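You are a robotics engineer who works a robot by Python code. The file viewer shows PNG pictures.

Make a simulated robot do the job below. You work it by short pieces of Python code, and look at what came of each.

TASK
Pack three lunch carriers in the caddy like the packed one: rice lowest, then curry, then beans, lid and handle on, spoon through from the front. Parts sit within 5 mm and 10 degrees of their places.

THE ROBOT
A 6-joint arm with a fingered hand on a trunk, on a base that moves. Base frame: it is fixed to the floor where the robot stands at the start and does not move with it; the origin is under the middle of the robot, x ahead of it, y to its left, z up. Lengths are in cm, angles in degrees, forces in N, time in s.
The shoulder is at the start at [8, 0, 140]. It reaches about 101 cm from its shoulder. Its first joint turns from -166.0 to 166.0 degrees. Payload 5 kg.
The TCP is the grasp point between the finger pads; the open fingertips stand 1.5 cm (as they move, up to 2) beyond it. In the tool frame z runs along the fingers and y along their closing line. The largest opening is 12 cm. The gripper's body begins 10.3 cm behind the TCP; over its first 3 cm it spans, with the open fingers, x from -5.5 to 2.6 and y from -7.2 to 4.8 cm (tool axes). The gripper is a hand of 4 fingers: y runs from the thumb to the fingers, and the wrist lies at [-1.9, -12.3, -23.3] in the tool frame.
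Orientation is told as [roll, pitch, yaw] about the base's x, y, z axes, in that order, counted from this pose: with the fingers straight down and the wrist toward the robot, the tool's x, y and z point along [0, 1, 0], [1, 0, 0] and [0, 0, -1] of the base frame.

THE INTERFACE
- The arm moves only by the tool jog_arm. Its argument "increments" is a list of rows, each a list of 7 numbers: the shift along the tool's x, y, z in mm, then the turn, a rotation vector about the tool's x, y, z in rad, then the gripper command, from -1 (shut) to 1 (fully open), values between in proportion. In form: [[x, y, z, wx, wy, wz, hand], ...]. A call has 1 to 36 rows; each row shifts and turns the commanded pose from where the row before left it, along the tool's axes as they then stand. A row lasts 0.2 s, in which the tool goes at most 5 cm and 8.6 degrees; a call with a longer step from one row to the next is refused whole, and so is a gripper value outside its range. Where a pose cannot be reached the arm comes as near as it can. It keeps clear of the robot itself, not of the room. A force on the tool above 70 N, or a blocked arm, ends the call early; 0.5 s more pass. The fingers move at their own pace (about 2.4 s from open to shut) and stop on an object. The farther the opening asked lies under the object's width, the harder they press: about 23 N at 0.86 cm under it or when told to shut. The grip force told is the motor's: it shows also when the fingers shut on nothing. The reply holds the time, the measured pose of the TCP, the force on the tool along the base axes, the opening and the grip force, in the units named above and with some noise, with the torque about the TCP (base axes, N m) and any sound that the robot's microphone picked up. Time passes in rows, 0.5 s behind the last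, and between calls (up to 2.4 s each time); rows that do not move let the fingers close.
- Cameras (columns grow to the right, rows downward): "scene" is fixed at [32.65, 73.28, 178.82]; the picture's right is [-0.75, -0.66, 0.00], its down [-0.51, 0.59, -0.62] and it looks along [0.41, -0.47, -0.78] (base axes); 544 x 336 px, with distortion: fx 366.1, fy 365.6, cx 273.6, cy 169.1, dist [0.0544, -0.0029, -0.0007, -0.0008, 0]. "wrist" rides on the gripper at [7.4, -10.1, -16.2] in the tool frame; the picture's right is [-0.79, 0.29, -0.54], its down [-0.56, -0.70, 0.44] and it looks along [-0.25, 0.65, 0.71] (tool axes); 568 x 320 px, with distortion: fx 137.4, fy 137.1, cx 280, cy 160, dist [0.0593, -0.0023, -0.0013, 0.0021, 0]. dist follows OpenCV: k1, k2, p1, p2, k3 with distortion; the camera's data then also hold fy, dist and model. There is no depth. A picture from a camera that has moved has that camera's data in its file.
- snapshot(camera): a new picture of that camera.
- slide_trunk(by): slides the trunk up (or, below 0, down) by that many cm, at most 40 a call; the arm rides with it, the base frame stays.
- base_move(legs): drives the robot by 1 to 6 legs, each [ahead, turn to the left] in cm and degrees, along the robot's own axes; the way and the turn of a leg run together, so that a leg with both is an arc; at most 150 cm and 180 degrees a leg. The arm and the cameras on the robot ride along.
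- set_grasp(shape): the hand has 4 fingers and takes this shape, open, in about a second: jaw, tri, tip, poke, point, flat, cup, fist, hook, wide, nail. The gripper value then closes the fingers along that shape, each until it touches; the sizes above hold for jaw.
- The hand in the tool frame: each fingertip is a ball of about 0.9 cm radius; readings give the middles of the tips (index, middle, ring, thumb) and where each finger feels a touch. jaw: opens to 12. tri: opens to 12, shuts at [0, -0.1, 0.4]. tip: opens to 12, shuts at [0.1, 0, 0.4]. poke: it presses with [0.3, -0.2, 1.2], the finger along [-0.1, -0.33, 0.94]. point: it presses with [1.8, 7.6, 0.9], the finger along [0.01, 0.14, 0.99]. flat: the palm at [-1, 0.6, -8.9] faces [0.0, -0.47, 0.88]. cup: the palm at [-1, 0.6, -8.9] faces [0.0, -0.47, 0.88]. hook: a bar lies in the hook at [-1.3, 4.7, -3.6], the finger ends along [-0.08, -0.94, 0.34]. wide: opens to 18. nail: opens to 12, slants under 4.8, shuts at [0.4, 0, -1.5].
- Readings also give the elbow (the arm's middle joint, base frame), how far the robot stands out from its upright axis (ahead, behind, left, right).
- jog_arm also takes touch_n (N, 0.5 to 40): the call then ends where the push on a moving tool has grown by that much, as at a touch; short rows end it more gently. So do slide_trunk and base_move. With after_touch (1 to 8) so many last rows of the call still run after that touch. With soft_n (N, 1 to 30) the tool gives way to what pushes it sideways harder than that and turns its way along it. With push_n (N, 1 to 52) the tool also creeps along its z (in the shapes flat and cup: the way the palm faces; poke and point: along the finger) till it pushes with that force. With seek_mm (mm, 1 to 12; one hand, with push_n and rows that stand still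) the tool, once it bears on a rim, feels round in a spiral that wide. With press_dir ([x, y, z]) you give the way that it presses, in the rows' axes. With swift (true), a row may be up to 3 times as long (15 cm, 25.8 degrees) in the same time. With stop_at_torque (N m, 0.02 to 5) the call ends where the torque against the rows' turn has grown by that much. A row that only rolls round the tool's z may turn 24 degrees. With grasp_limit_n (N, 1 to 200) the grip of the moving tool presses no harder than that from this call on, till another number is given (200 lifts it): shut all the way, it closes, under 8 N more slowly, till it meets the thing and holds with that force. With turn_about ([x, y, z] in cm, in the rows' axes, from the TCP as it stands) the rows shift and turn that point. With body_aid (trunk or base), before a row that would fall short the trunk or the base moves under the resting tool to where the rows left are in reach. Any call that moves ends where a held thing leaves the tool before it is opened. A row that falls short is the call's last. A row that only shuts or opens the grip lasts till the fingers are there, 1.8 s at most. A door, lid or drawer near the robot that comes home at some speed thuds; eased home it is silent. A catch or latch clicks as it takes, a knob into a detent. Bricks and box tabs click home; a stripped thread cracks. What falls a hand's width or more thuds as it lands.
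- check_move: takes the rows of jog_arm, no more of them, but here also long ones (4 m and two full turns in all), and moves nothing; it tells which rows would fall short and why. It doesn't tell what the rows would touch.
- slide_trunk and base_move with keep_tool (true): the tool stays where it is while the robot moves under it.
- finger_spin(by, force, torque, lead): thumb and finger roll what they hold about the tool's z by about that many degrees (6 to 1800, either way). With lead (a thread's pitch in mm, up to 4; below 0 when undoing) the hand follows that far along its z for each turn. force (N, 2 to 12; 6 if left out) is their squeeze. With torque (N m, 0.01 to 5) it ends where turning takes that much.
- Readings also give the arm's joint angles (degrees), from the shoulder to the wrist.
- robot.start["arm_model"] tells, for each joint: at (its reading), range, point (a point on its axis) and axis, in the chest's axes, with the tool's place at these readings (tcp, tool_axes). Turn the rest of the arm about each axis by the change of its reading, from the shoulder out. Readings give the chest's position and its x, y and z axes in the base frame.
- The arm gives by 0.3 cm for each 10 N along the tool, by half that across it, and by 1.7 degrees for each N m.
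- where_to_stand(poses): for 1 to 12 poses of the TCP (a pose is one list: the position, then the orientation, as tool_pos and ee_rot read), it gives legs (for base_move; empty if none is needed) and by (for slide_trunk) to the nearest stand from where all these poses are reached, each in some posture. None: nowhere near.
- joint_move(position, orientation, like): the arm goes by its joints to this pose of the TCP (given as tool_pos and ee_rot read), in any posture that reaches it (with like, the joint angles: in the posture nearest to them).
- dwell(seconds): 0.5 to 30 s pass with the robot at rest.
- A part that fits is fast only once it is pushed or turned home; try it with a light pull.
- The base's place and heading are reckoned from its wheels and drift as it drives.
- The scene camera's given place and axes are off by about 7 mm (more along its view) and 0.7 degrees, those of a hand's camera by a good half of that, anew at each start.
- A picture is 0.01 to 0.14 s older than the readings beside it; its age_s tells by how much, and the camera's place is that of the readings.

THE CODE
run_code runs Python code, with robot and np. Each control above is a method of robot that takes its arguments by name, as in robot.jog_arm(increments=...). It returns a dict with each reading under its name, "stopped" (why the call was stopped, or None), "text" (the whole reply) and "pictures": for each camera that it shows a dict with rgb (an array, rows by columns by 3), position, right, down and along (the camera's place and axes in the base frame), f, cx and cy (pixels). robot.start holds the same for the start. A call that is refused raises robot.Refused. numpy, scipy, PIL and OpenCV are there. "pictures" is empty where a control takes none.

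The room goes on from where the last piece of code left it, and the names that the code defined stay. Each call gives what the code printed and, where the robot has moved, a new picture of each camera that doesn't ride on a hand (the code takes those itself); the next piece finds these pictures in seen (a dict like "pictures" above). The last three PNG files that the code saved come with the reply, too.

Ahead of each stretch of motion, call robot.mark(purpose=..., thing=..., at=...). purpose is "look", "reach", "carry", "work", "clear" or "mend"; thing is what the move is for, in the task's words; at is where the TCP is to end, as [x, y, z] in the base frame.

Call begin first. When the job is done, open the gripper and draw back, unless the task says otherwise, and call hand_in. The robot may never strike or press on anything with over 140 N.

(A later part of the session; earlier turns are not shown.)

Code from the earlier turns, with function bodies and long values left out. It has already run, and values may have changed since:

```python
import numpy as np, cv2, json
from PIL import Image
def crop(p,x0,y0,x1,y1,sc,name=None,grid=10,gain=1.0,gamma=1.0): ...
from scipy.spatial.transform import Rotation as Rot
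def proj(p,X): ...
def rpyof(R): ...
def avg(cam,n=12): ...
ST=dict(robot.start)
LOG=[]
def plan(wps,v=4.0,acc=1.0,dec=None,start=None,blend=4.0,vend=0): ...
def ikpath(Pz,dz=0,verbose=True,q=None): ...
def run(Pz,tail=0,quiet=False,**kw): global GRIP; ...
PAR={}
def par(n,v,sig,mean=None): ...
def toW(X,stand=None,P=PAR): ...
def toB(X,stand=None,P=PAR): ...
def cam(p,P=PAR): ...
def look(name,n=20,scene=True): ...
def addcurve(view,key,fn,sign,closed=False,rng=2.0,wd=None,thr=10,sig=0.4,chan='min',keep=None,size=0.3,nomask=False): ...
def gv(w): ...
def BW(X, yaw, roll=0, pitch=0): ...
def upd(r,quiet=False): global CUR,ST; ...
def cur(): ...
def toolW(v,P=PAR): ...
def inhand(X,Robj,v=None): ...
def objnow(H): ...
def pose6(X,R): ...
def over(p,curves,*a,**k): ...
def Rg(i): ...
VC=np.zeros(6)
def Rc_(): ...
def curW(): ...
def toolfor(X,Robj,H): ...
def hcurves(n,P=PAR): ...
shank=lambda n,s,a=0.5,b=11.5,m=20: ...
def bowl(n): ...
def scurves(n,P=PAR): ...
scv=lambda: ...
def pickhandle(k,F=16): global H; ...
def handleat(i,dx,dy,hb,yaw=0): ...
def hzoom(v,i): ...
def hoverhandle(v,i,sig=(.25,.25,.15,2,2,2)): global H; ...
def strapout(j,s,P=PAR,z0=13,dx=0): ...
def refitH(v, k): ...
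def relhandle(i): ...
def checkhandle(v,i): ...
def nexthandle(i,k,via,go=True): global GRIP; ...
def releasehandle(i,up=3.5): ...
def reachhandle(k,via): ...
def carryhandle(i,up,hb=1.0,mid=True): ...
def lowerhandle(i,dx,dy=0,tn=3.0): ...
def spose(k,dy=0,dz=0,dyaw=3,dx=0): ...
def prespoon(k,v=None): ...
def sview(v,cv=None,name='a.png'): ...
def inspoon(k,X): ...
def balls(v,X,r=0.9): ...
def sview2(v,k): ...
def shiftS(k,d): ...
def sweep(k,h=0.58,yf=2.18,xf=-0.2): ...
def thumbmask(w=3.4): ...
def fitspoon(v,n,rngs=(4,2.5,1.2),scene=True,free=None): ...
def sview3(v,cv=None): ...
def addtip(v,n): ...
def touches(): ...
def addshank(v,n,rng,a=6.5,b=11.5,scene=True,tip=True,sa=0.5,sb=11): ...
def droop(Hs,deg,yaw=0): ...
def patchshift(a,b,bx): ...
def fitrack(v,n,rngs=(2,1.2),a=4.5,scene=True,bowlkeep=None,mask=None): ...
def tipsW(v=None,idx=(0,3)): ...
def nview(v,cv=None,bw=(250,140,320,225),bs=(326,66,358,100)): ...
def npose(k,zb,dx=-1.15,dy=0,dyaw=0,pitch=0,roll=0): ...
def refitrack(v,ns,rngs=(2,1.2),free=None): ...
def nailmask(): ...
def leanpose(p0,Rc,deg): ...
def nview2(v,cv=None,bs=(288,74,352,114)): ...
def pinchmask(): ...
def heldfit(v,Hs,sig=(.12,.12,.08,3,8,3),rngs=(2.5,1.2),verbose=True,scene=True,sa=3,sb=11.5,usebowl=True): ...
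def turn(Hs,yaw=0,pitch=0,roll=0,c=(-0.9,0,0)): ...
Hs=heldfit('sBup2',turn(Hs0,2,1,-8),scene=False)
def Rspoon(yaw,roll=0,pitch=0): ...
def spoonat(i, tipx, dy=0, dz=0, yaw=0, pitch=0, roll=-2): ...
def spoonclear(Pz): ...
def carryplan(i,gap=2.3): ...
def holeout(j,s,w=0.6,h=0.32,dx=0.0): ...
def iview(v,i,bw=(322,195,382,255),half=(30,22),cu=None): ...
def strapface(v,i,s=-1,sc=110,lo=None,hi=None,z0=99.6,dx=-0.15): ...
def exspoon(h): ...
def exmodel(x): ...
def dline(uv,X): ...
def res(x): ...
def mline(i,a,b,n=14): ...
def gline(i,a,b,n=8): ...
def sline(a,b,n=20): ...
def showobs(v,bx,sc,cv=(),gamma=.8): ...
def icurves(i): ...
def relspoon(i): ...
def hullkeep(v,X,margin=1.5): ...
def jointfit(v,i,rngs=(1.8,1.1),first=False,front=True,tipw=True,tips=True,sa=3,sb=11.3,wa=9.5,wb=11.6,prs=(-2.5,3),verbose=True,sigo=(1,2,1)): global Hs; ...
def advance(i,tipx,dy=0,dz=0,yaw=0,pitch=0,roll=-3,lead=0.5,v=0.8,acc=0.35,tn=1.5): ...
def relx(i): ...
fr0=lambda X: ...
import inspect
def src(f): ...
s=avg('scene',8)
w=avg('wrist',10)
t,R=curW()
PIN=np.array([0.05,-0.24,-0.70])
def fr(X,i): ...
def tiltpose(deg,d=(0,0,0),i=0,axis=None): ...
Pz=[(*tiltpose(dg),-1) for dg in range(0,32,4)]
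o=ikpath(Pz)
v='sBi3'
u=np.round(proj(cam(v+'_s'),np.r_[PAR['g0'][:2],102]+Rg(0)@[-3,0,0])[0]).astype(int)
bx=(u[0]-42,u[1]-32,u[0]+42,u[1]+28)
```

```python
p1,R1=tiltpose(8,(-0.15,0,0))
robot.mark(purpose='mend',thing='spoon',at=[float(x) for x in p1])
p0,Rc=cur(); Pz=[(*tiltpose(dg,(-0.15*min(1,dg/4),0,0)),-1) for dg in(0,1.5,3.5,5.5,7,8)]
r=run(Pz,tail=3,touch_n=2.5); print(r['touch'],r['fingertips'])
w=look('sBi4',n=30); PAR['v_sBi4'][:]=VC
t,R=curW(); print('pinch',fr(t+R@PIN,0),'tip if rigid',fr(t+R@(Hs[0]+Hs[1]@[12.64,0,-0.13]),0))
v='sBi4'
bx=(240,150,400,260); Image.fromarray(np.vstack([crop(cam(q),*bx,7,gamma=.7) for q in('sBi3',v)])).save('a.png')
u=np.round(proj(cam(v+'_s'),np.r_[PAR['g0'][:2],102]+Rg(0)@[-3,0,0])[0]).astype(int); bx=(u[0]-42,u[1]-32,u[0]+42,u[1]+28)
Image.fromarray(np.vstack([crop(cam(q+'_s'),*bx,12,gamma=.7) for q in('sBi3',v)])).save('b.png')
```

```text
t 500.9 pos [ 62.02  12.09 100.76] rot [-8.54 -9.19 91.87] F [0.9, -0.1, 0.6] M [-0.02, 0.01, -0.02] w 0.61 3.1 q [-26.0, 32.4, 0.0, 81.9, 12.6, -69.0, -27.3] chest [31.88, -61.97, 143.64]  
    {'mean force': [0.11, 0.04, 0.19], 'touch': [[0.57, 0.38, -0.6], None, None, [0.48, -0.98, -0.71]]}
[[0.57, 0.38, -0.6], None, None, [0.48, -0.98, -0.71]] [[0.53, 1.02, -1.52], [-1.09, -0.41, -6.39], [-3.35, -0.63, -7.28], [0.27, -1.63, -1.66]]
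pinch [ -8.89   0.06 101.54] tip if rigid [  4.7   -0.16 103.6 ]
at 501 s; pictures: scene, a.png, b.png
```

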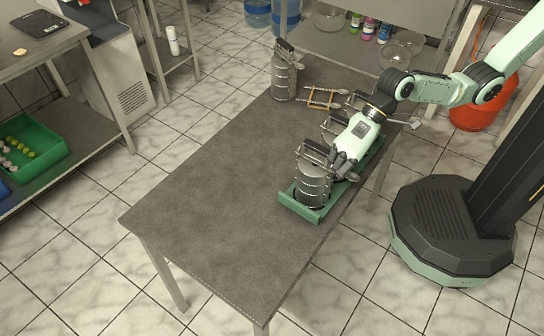

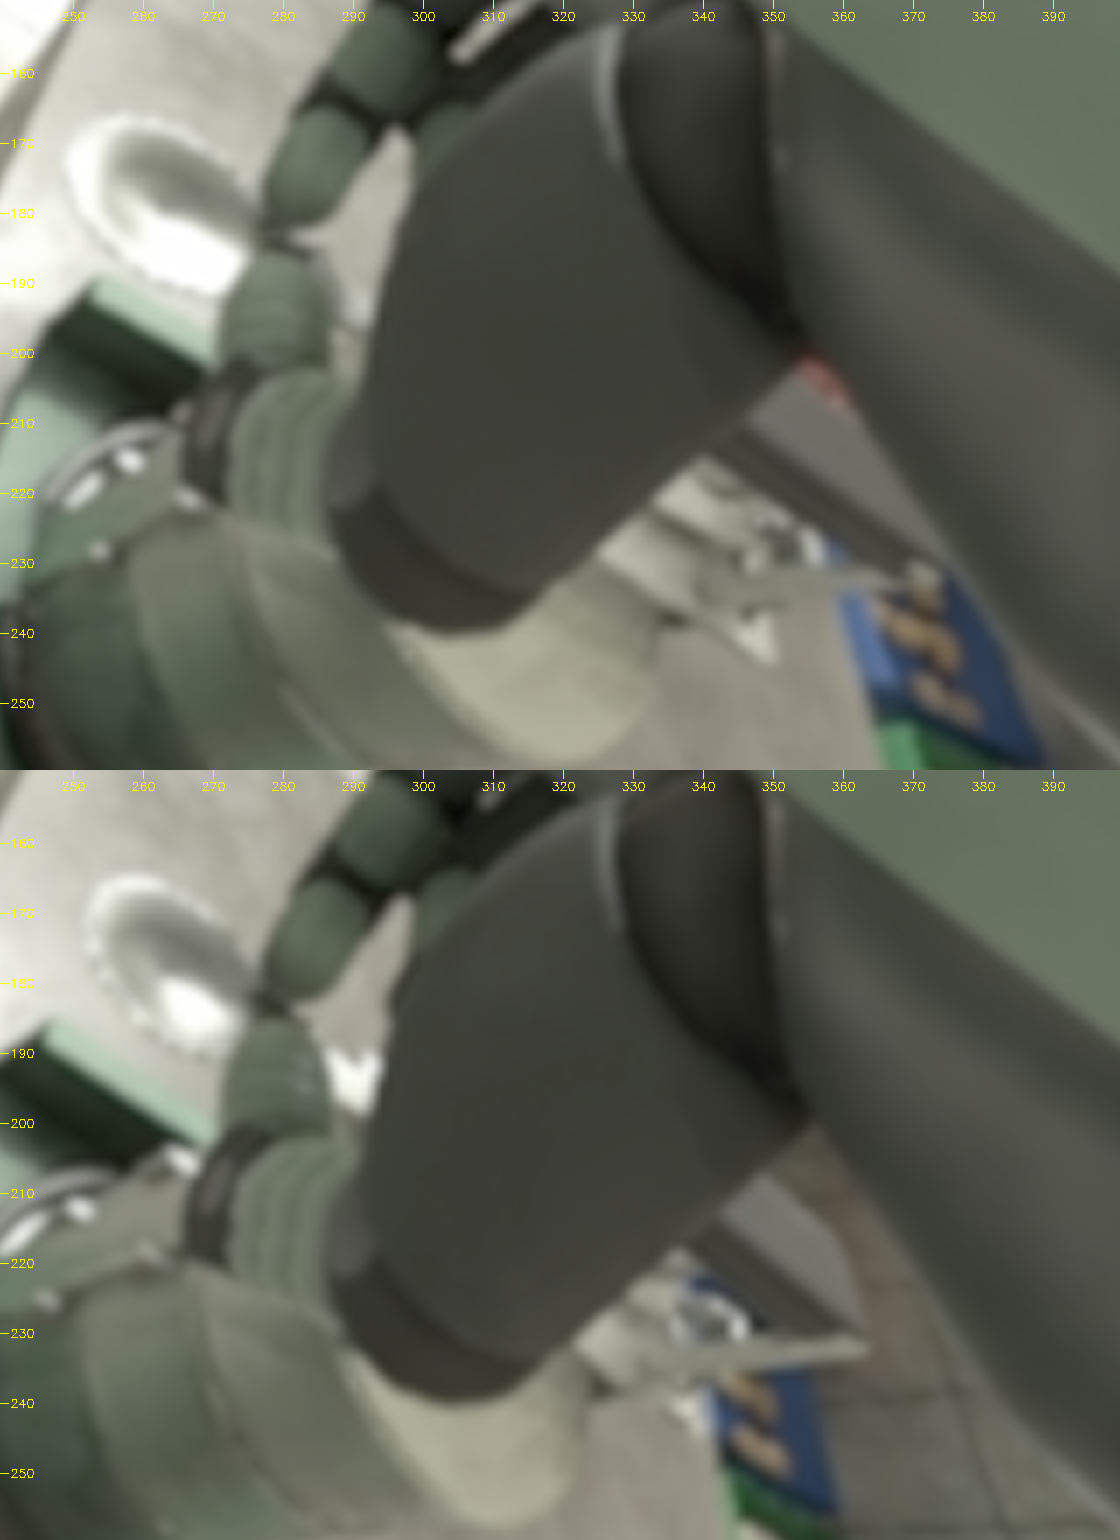

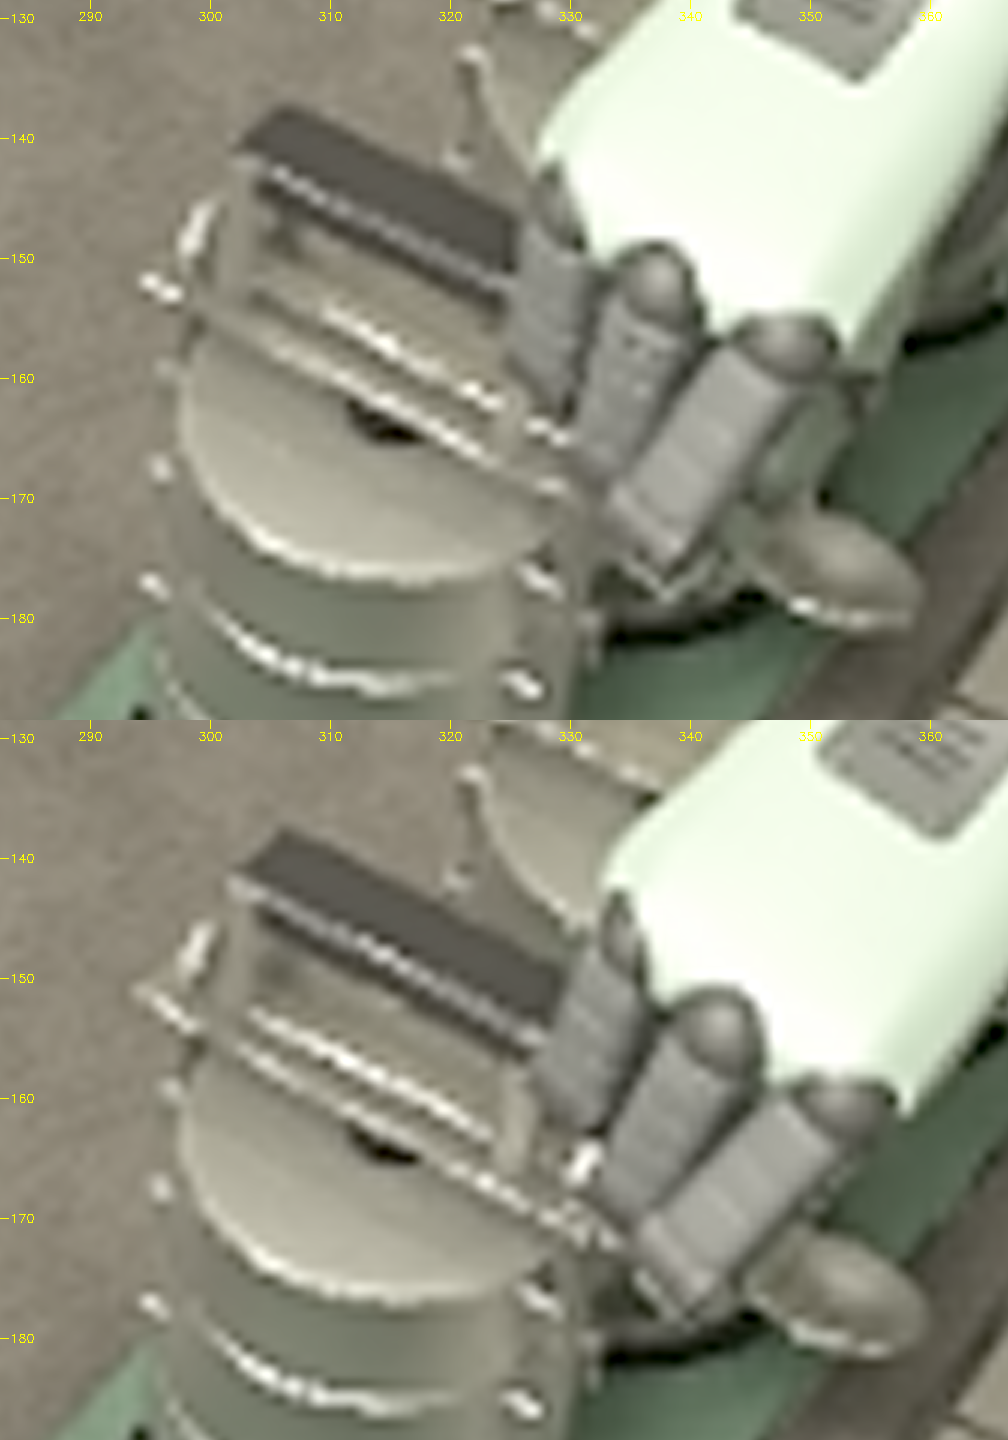

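```python
HsOld=(Hs[0].copy(),Hs[1].copy())
t3,R3=toolW('sBi3'); t4,R4=toolW('sBi4')
X3,Rs3=t3+R3@Hs[0],R3@Hs[1]
Hs=inhand(X3+(t4+R4@PIN)-(t3+R3@PIN),Rs3,'sBi4')
print(Hs, PAR['sd'])
v='sBi4'
cv=scurves('hs')
par('hs',pose6(t4+R4@Hs[0],R4@Hs[1]),1)
bx=(240,150,380,255); Image.fromarray(np.vstack([crop(cam(v),*bx,9,gamma=.7),over(cam(v),icurves(0),bx,9)])).save('a.png')
u=np.round(proj(cam(v+'_s'),np.r_[PAR['g0'][:2],102]+Rg(0)@[-3,0,0])[0]).astype(int); bx=(u[0]-36,u[1]-30,u[0]+40,u[1]+22)
Image.fromarray(np.vstack([crop(cam(v+'_s'),*bx,16,gamma=.7),over(cam(v+'_s'),icurves(0),bx,16)])).save('b.png')
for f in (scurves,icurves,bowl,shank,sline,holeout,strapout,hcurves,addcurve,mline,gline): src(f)
```

```text
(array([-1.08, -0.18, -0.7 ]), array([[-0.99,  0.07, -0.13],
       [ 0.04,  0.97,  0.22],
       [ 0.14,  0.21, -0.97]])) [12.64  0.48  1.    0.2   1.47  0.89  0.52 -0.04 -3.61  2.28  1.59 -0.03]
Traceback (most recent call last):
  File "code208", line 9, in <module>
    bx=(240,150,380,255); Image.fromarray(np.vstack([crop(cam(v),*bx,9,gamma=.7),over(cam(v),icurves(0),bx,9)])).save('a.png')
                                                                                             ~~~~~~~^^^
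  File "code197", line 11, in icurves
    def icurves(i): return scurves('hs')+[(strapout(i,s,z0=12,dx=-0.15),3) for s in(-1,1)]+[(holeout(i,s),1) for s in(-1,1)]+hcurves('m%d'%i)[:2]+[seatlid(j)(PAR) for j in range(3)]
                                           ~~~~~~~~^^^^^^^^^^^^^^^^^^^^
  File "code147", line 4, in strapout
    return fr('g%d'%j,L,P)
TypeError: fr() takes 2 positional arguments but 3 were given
at 501 s; pictures: none, as the robot has not moved
```

```python
import linecache
L_=linecache.cache['code21'][2]; print(''.join(L_[5:9]))
k=6
while L_[k].startswith(' '): k+=1
exec(''.join(L_[5:k]))
def infr(X,i): return (np.asarray(X)-np.r_[PAR['g%d'%i][:2],0])@Rg(i)
v='sBi4'
bx=(240,150,380,255); Image.fromarray(np.vstack([crop(cam(v),*bx,9,gamma=.7),over(cam(v),icurves(0),bx,9)])).save('a.png')
u=np.round(proj(cam(v+'_s'),np.r_[PAR['g0'][:2],102]+Rg(0)@[-3,0,0])[0]).astype(int); bx=(u[0]-36,u[1]-30,u[0]+40,u[1]+22)
Image.fromarray(np.vstack([crop(cam(v+'_s'),*bx,16,gamma=.7),over(cam(v+'_s'),icurves(0),bx,16)])).save('b.png')
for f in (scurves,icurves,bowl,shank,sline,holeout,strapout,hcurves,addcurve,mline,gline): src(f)
```

```text
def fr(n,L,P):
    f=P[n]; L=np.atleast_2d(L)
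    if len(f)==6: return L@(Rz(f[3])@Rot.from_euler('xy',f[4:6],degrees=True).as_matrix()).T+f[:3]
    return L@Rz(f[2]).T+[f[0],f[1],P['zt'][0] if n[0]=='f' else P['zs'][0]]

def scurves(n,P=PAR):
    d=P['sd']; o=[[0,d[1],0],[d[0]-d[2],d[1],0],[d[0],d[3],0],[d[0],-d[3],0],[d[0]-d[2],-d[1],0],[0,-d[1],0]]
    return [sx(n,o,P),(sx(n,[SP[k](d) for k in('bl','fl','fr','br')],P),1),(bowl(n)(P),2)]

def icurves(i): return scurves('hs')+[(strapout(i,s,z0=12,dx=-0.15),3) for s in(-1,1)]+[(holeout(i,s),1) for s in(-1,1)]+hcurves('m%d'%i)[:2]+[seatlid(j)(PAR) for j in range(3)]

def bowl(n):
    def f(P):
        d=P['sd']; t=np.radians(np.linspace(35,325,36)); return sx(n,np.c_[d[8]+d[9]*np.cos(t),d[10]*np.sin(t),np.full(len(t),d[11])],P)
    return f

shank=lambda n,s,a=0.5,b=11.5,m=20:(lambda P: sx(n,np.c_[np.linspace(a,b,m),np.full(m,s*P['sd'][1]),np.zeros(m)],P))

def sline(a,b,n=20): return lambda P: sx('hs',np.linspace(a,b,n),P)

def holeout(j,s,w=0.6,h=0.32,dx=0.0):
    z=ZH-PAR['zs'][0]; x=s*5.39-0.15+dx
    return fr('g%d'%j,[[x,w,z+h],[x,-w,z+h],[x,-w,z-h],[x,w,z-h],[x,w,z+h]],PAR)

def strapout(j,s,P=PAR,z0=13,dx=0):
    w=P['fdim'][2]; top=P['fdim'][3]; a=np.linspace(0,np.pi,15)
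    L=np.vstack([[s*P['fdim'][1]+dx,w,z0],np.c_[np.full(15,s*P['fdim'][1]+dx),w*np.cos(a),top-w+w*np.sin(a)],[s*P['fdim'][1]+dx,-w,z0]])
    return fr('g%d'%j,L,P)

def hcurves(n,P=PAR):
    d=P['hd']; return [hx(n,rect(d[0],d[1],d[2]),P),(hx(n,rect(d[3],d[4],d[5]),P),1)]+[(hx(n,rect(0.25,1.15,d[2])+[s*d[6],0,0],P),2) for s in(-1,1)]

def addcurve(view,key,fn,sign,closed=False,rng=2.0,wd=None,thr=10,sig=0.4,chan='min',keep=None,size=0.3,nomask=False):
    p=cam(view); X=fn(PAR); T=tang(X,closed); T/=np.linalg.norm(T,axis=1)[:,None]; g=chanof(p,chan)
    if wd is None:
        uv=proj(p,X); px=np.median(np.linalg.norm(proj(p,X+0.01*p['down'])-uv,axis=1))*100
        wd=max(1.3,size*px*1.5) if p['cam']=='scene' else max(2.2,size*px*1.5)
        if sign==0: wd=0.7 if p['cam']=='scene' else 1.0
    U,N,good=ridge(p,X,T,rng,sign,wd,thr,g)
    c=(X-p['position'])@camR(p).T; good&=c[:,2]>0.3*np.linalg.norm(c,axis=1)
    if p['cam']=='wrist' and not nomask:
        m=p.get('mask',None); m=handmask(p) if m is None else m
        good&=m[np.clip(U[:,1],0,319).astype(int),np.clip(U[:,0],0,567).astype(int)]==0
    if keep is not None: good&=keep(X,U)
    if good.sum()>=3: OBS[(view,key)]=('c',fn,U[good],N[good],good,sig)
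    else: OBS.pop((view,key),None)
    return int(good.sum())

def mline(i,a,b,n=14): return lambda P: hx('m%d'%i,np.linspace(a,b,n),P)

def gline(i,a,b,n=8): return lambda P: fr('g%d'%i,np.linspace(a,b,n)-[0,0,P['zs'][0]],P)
at 501 s; pictures: a.png, b.png
```

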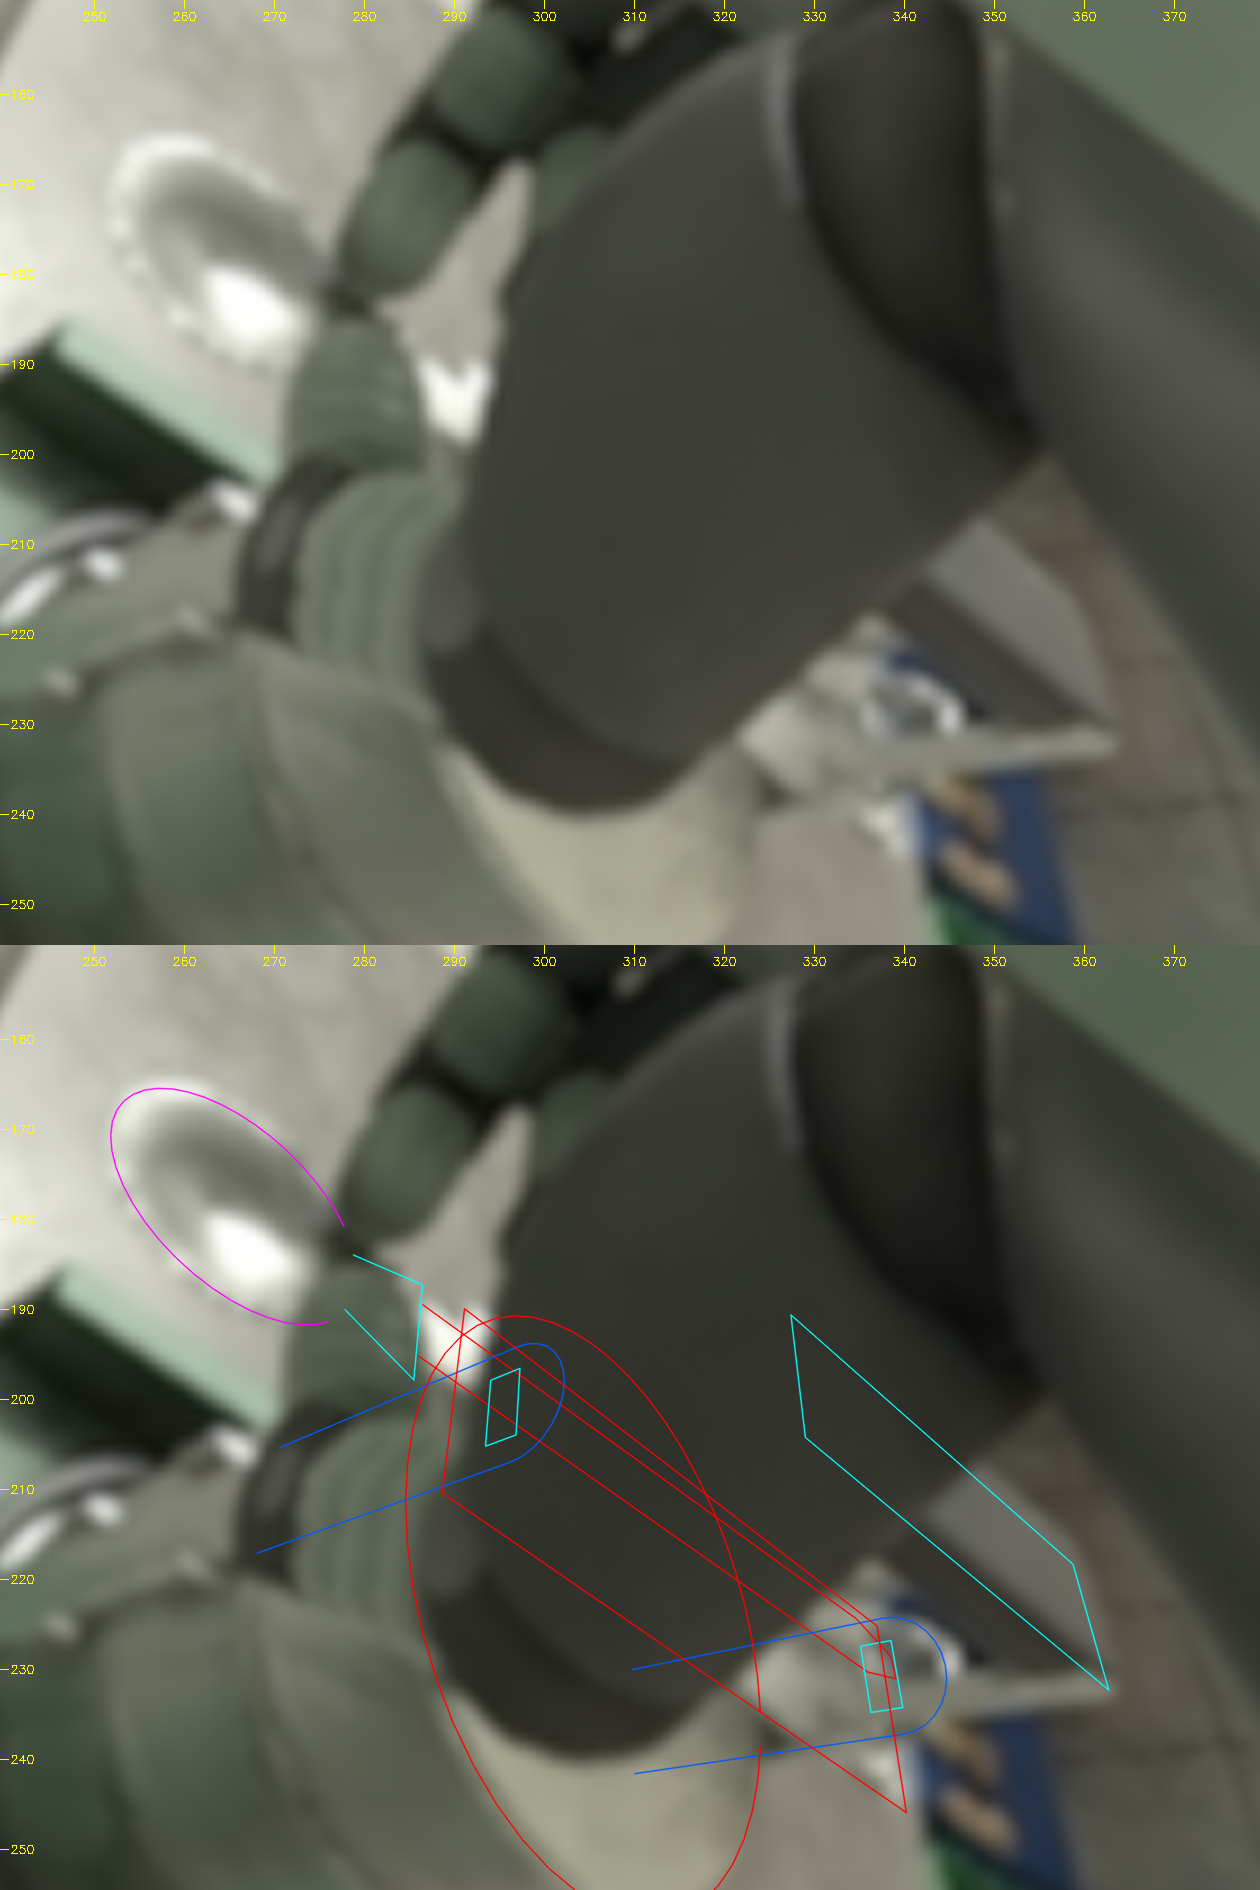

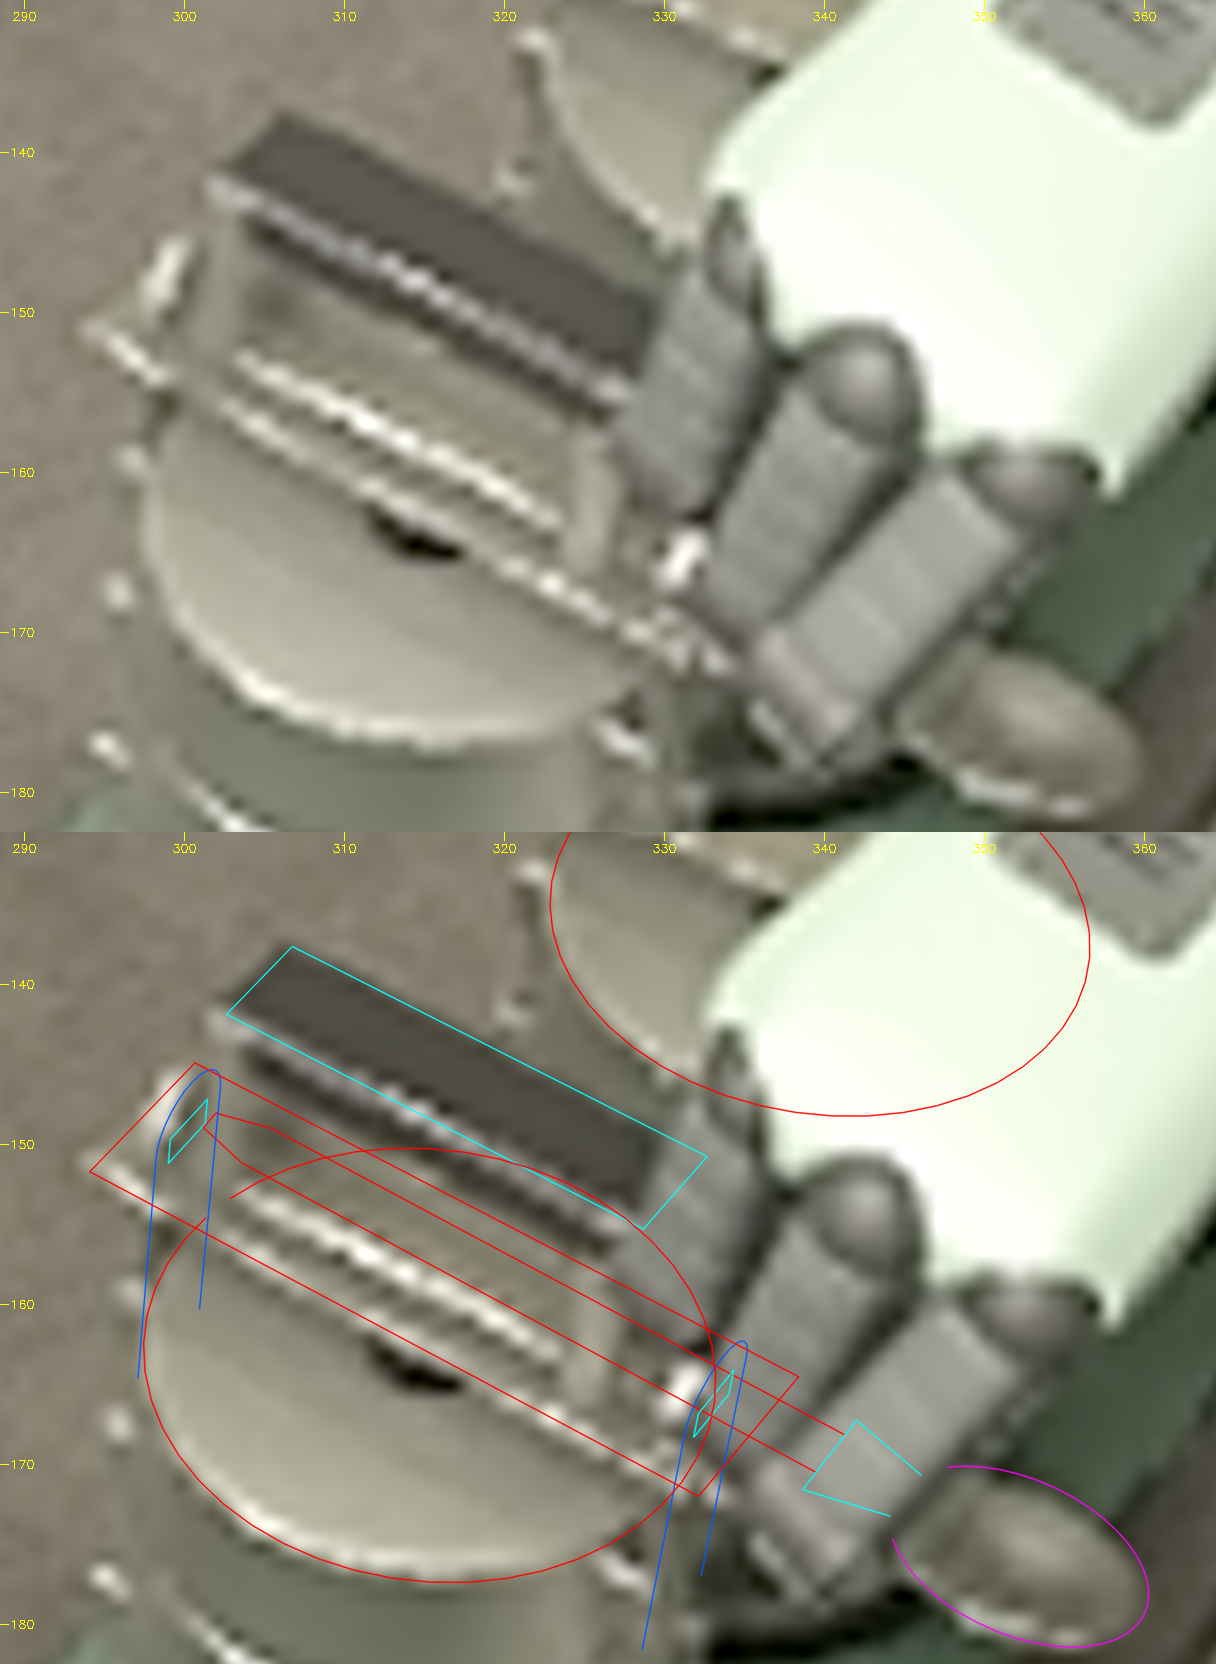

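```python
r=upd(robot.dwell(seconds=0.5)); print(r['fingertips'])
w=look('sBi5',n=30); PAR['v_sBi5'][:]=VC
v='sBi5'
bx=(240,150,380,255); Image.fromarray(np.vstack([crop(cam(q),*bx,8,gamma=.7) for q in('sBi4',v)])).save('a.png')
u=np.round(proj(cam(v+'_s'),np.r_[PAR['g0'][:2],102]+Rg(0)@[-3,0,0])[0]).astype(int); bx=(u[0]-36,u[1]-30,u[0]+40,u[1]+22)
Image.fromarray(np.vstack([crop(cam(q+'_s'),*bx,14,gamma=.7) for q in('sBi4',v)])).save('b.png')
```

```text
t 501.4 pos [ 62.03  12.09 100.77] rot [-8.52 -9.19 91.86] F [0.2, -0.3, 1.3] M [0.01, -0.03, -0.03] w 0.61 3.0 q [-26.0, 32.5, 0.0, 81.9, 12.6, -69.0, -27.3] chest [31.89, -61.97, 143.64]  
    {'mean force': [0.29, -0.13, 0.01], 'touch': [[0.59, 0.47, -0.56], None, None, [0.37, -1.0, -0.67]]}
[[0.53, 1.02, -1.52], [-1.09, -0.41, -6.39], [-3.29, -0.67, -7.14], [0.27, -1.63, -1.66]]
at 501 s; pictures: scene, a.png, b.png
```

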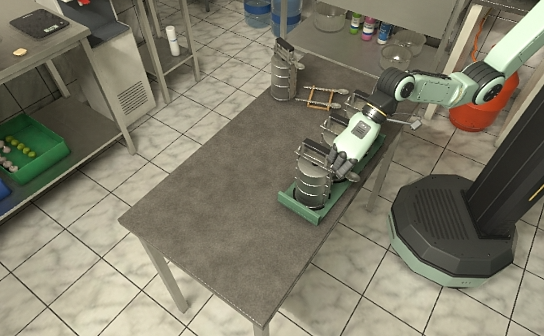

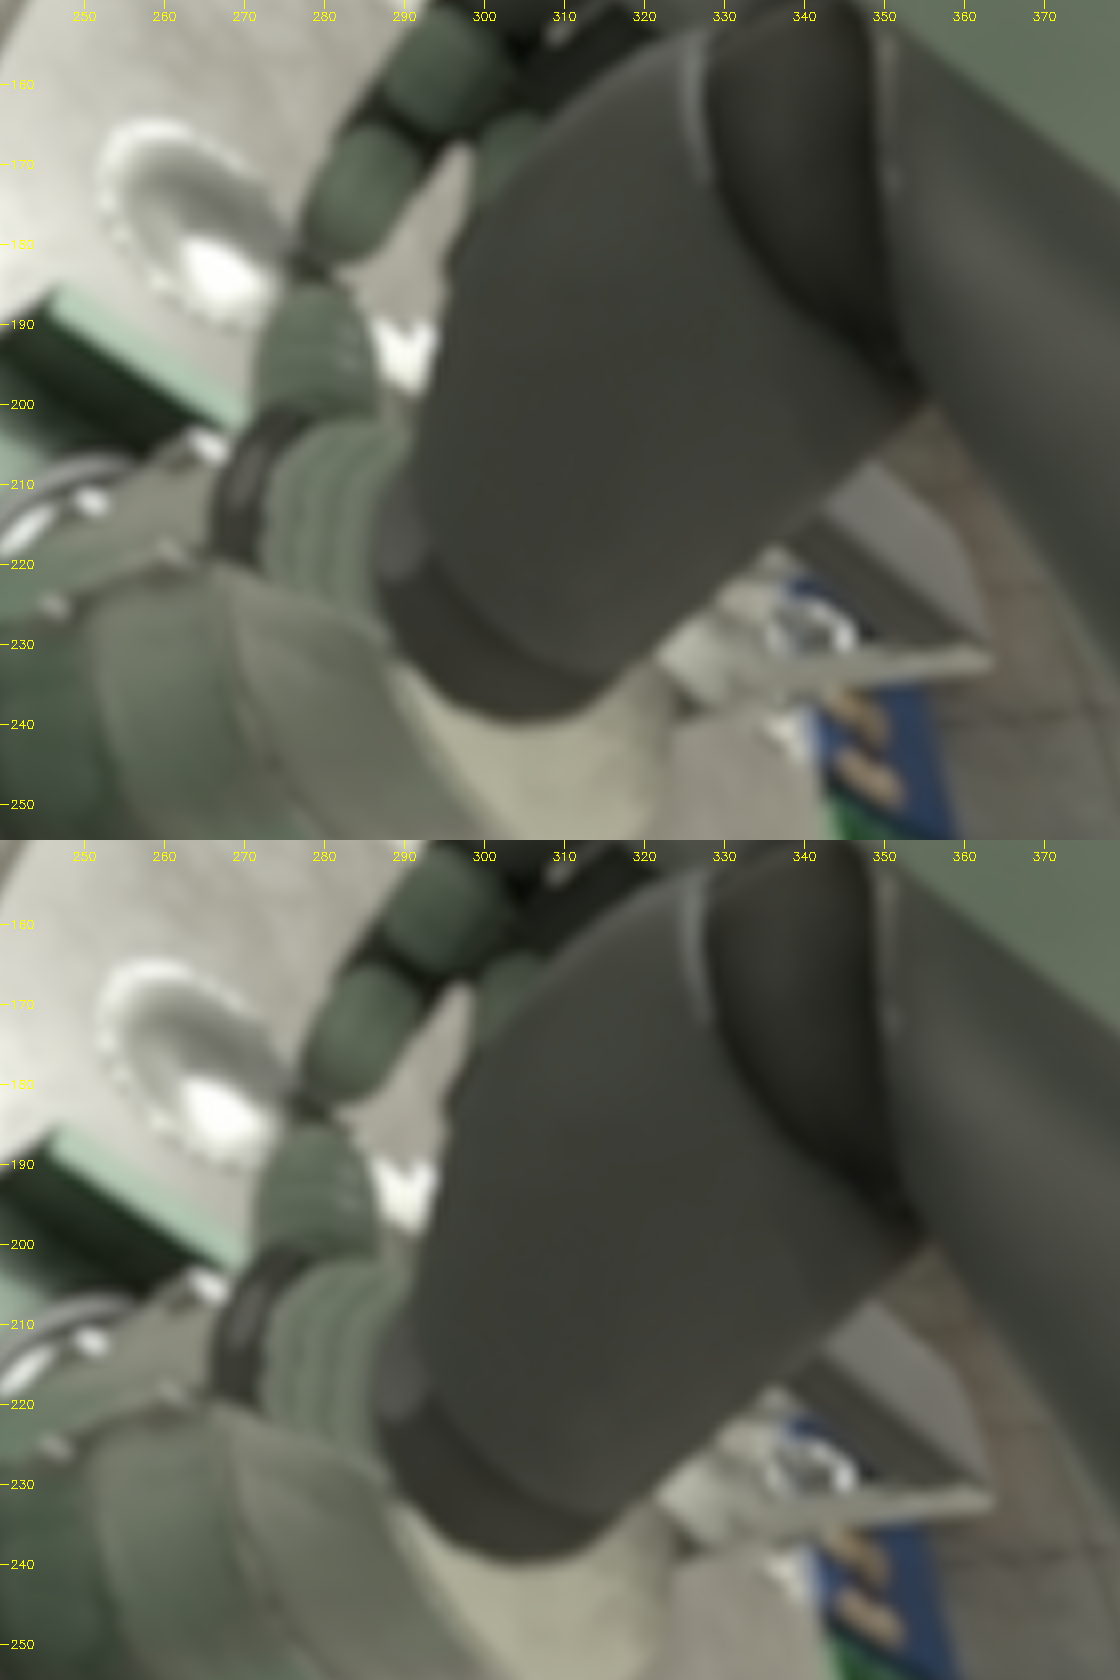

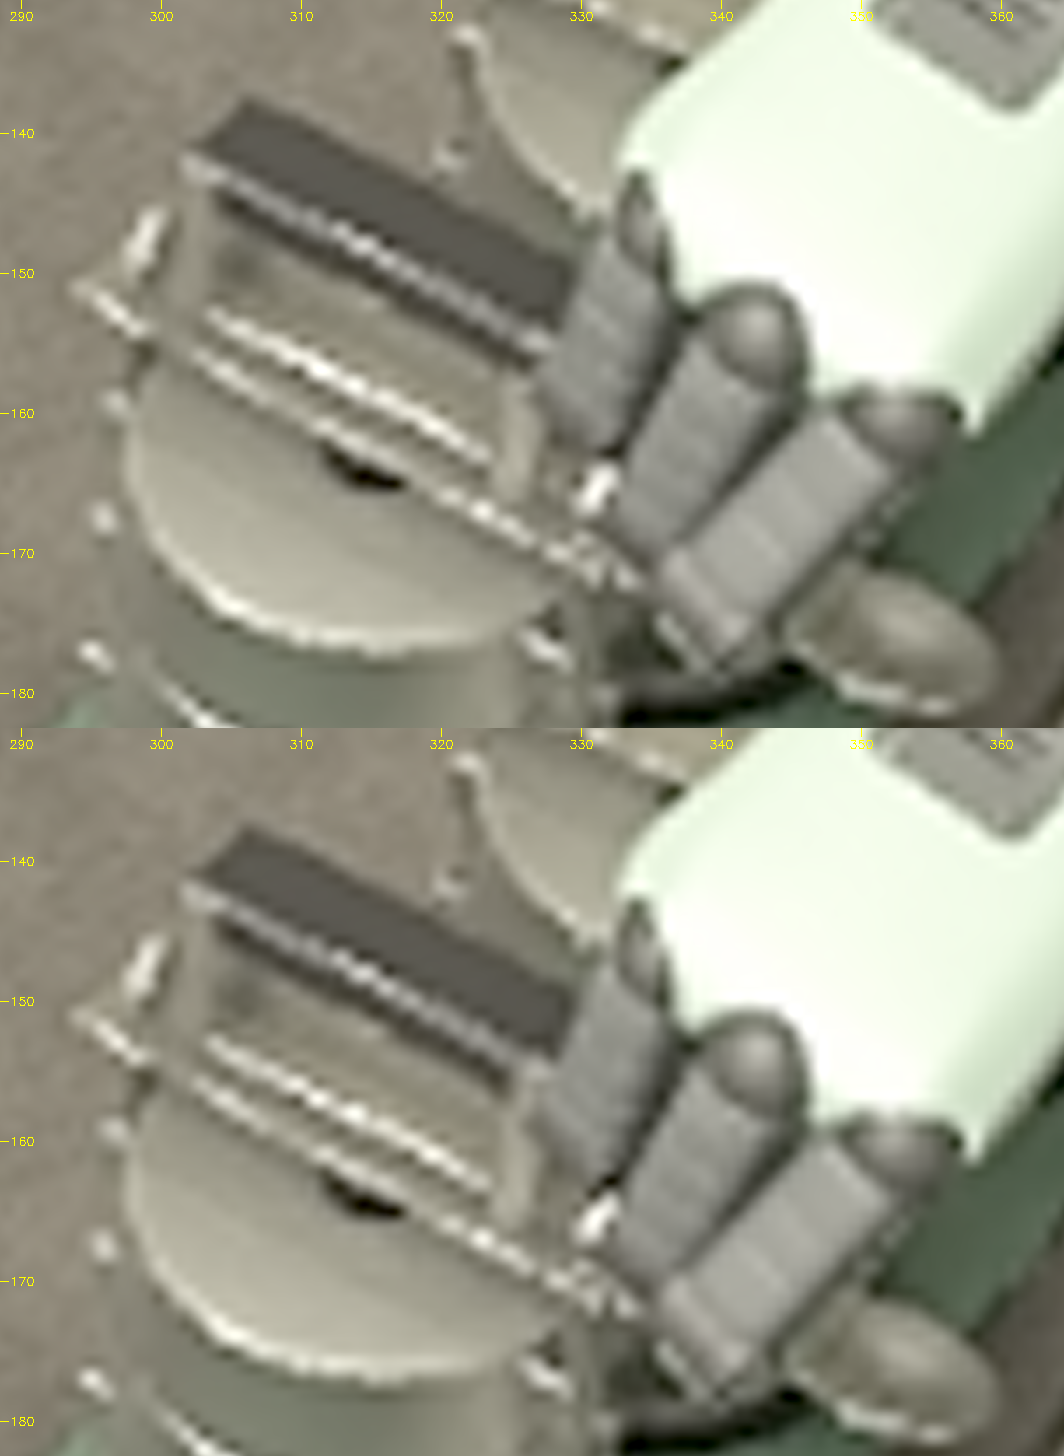

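```python
SAVE=(Hs[0].copy(),Hs[1].copy(),VC.copy(),PAR['m0'].copy(),PAR['g0'].copy())
def turnabout(Hs,yaw=0,pitch=0,c=(-1.5,0,-0.13)): return turn(Hs,yaw,pitch,0,c)
Hs=turnabout(Hs,0.5,2.6)
jointfit('sBi5',0,rngs=(1.3,0.9),front=False,tipw=False,tips=False,sa=5.0,sb=10.5,wa=10.0,wb=11.6,prs=(2.2,3.4),sigo=(3,4,3))
bx=(316,212,352,246); Image.fromarray(np.hstack([crop(cam('sBi5'),*bx,24,gamma=1.0),over(cam('sBi5'),icurves(0),bx,24)])).save('a.png')
```

```text
('sBi5', 'pr') 11 med 0.21 rms 0.28 
('sBi5', 'lid0') 8 med 0.19 rms 0.26 
('sBi5', 'sr') 5 med 0.15 rms 0.25 
('sBi5', 'sb') 22 med 0.25 rms 0.39 
('sBi5_s', 'pl') 30 med 0.15 rms 0.28 
('sBi5_s', 'sl') 26 med 0.10 rms 0.15 
VC [-0.05  0.04  0.13  0.04  0.01  0.34] m0 [ 69.27  13.83 100.69   4.69   0.42   0.46] g0 [69.24 13.96  5.45] tip in tool [-13.41   0.23   1.9 ] neck [-0.12 -0.23 -0.67]
tip [  4.86  -0.09 100.91] | near y 0.02 over plate 0.37 | far y -0.10 over plate -0.04 | yaw -0.60 roll -5.3 pitch 2.64 plate z 101.01 100.92
at 501 s; pictures: b.png, a.png
```

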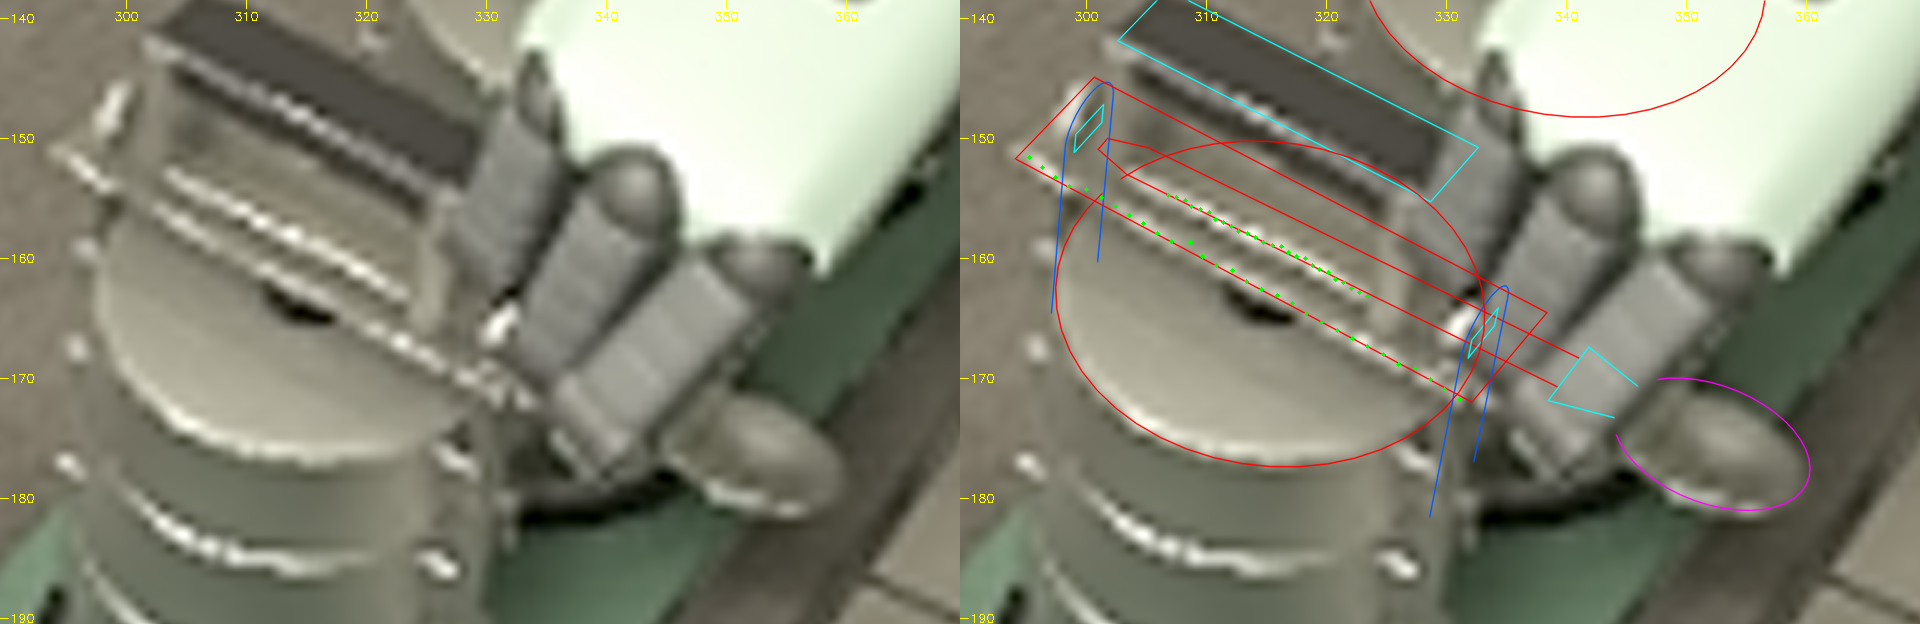

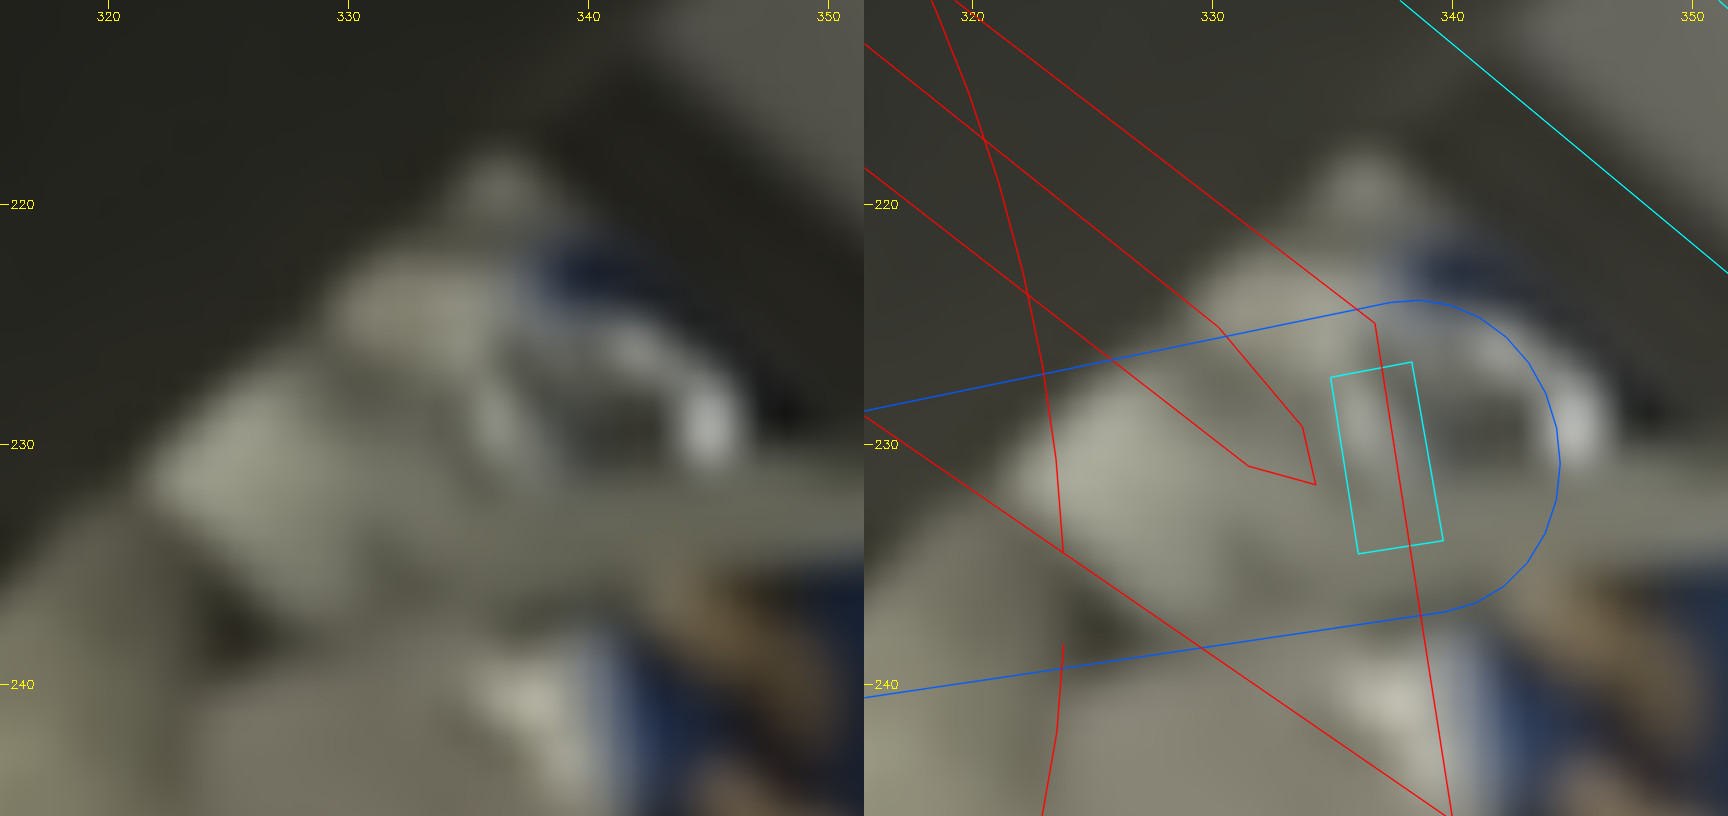

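```python
PIN=np.array([0.48,-0.27,-0.63])
t,R=curW(); print('pinch before',infr(t+R@PIN,0))
d=np.array([0.1,0,-0.22]); p1,R1=tiltpose(4,d)
robot.mark(purpose='mend',thing='spoon',at=[float(x) for x in p1])
Pz=[(*tiltpose(4*f,d*f),-1) for f in(0,0.2,0.5,0.8,1)]
r=run(Pz,tail=3,touch_n=2.5); print(r['fingertips'])
t,R=curW(); print('pinch after',infr(t+R@PIN,0))
w=look('sBi6',n=30); PAR['v_sBi6'][:]=VC
def pair(a,b,i=0):
    bx=(240,150,380,255); Image.fromarray(np.vstack([crop(cam(q),*bx,8,gamma=.7) for q in(a,b)])).save('a.png')
    u=np.round(proj(cam(b+'_s'),np.r_[PAR['g%d'%i][:2],102]+Rg(i)@[-3,0,0])[0]).astype(int); bx=(u[0]-36,u[1]-30,u[0]+40,u[1]+22)
    Image.fromarray(np.vstack([crop(cam(q+'_s'),*bx,14,gamma=.7) for q in(a,b)])).save('b.png')
pair('sBi5','sBi6')
```

```text
pinch before [ -9.25   0.06 101.4 ]
t 502.9 pos [ 62.21  11.89 100.54] rot [-12.71  -9.3   92.54] F [0.3, 0.2, 0.6] M [-0.01, -0.06, 0.01] w 0.61 3.2 q [-27.2, 31.5, 0.0, 82.9, 8.9, -67.4, -28.0] chest [31.89, -61.98, 143.64]  
    {'mean force': [0.11, -0.41, 0.47], 'touch': [[0.64, 0.4, -0.63], None, None, [0.4, -1.02, -0.68]]}
[[0.53, 1.02, -1.52], [-1.09, -0.41, -6.39], [-3.29, -0.67, -7.14], [0.27, -1.63, -1.66]]
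pinch after [ -9.12  -0.15 101.13]
at 503 s; pictures: scene, a.png, b.png
```

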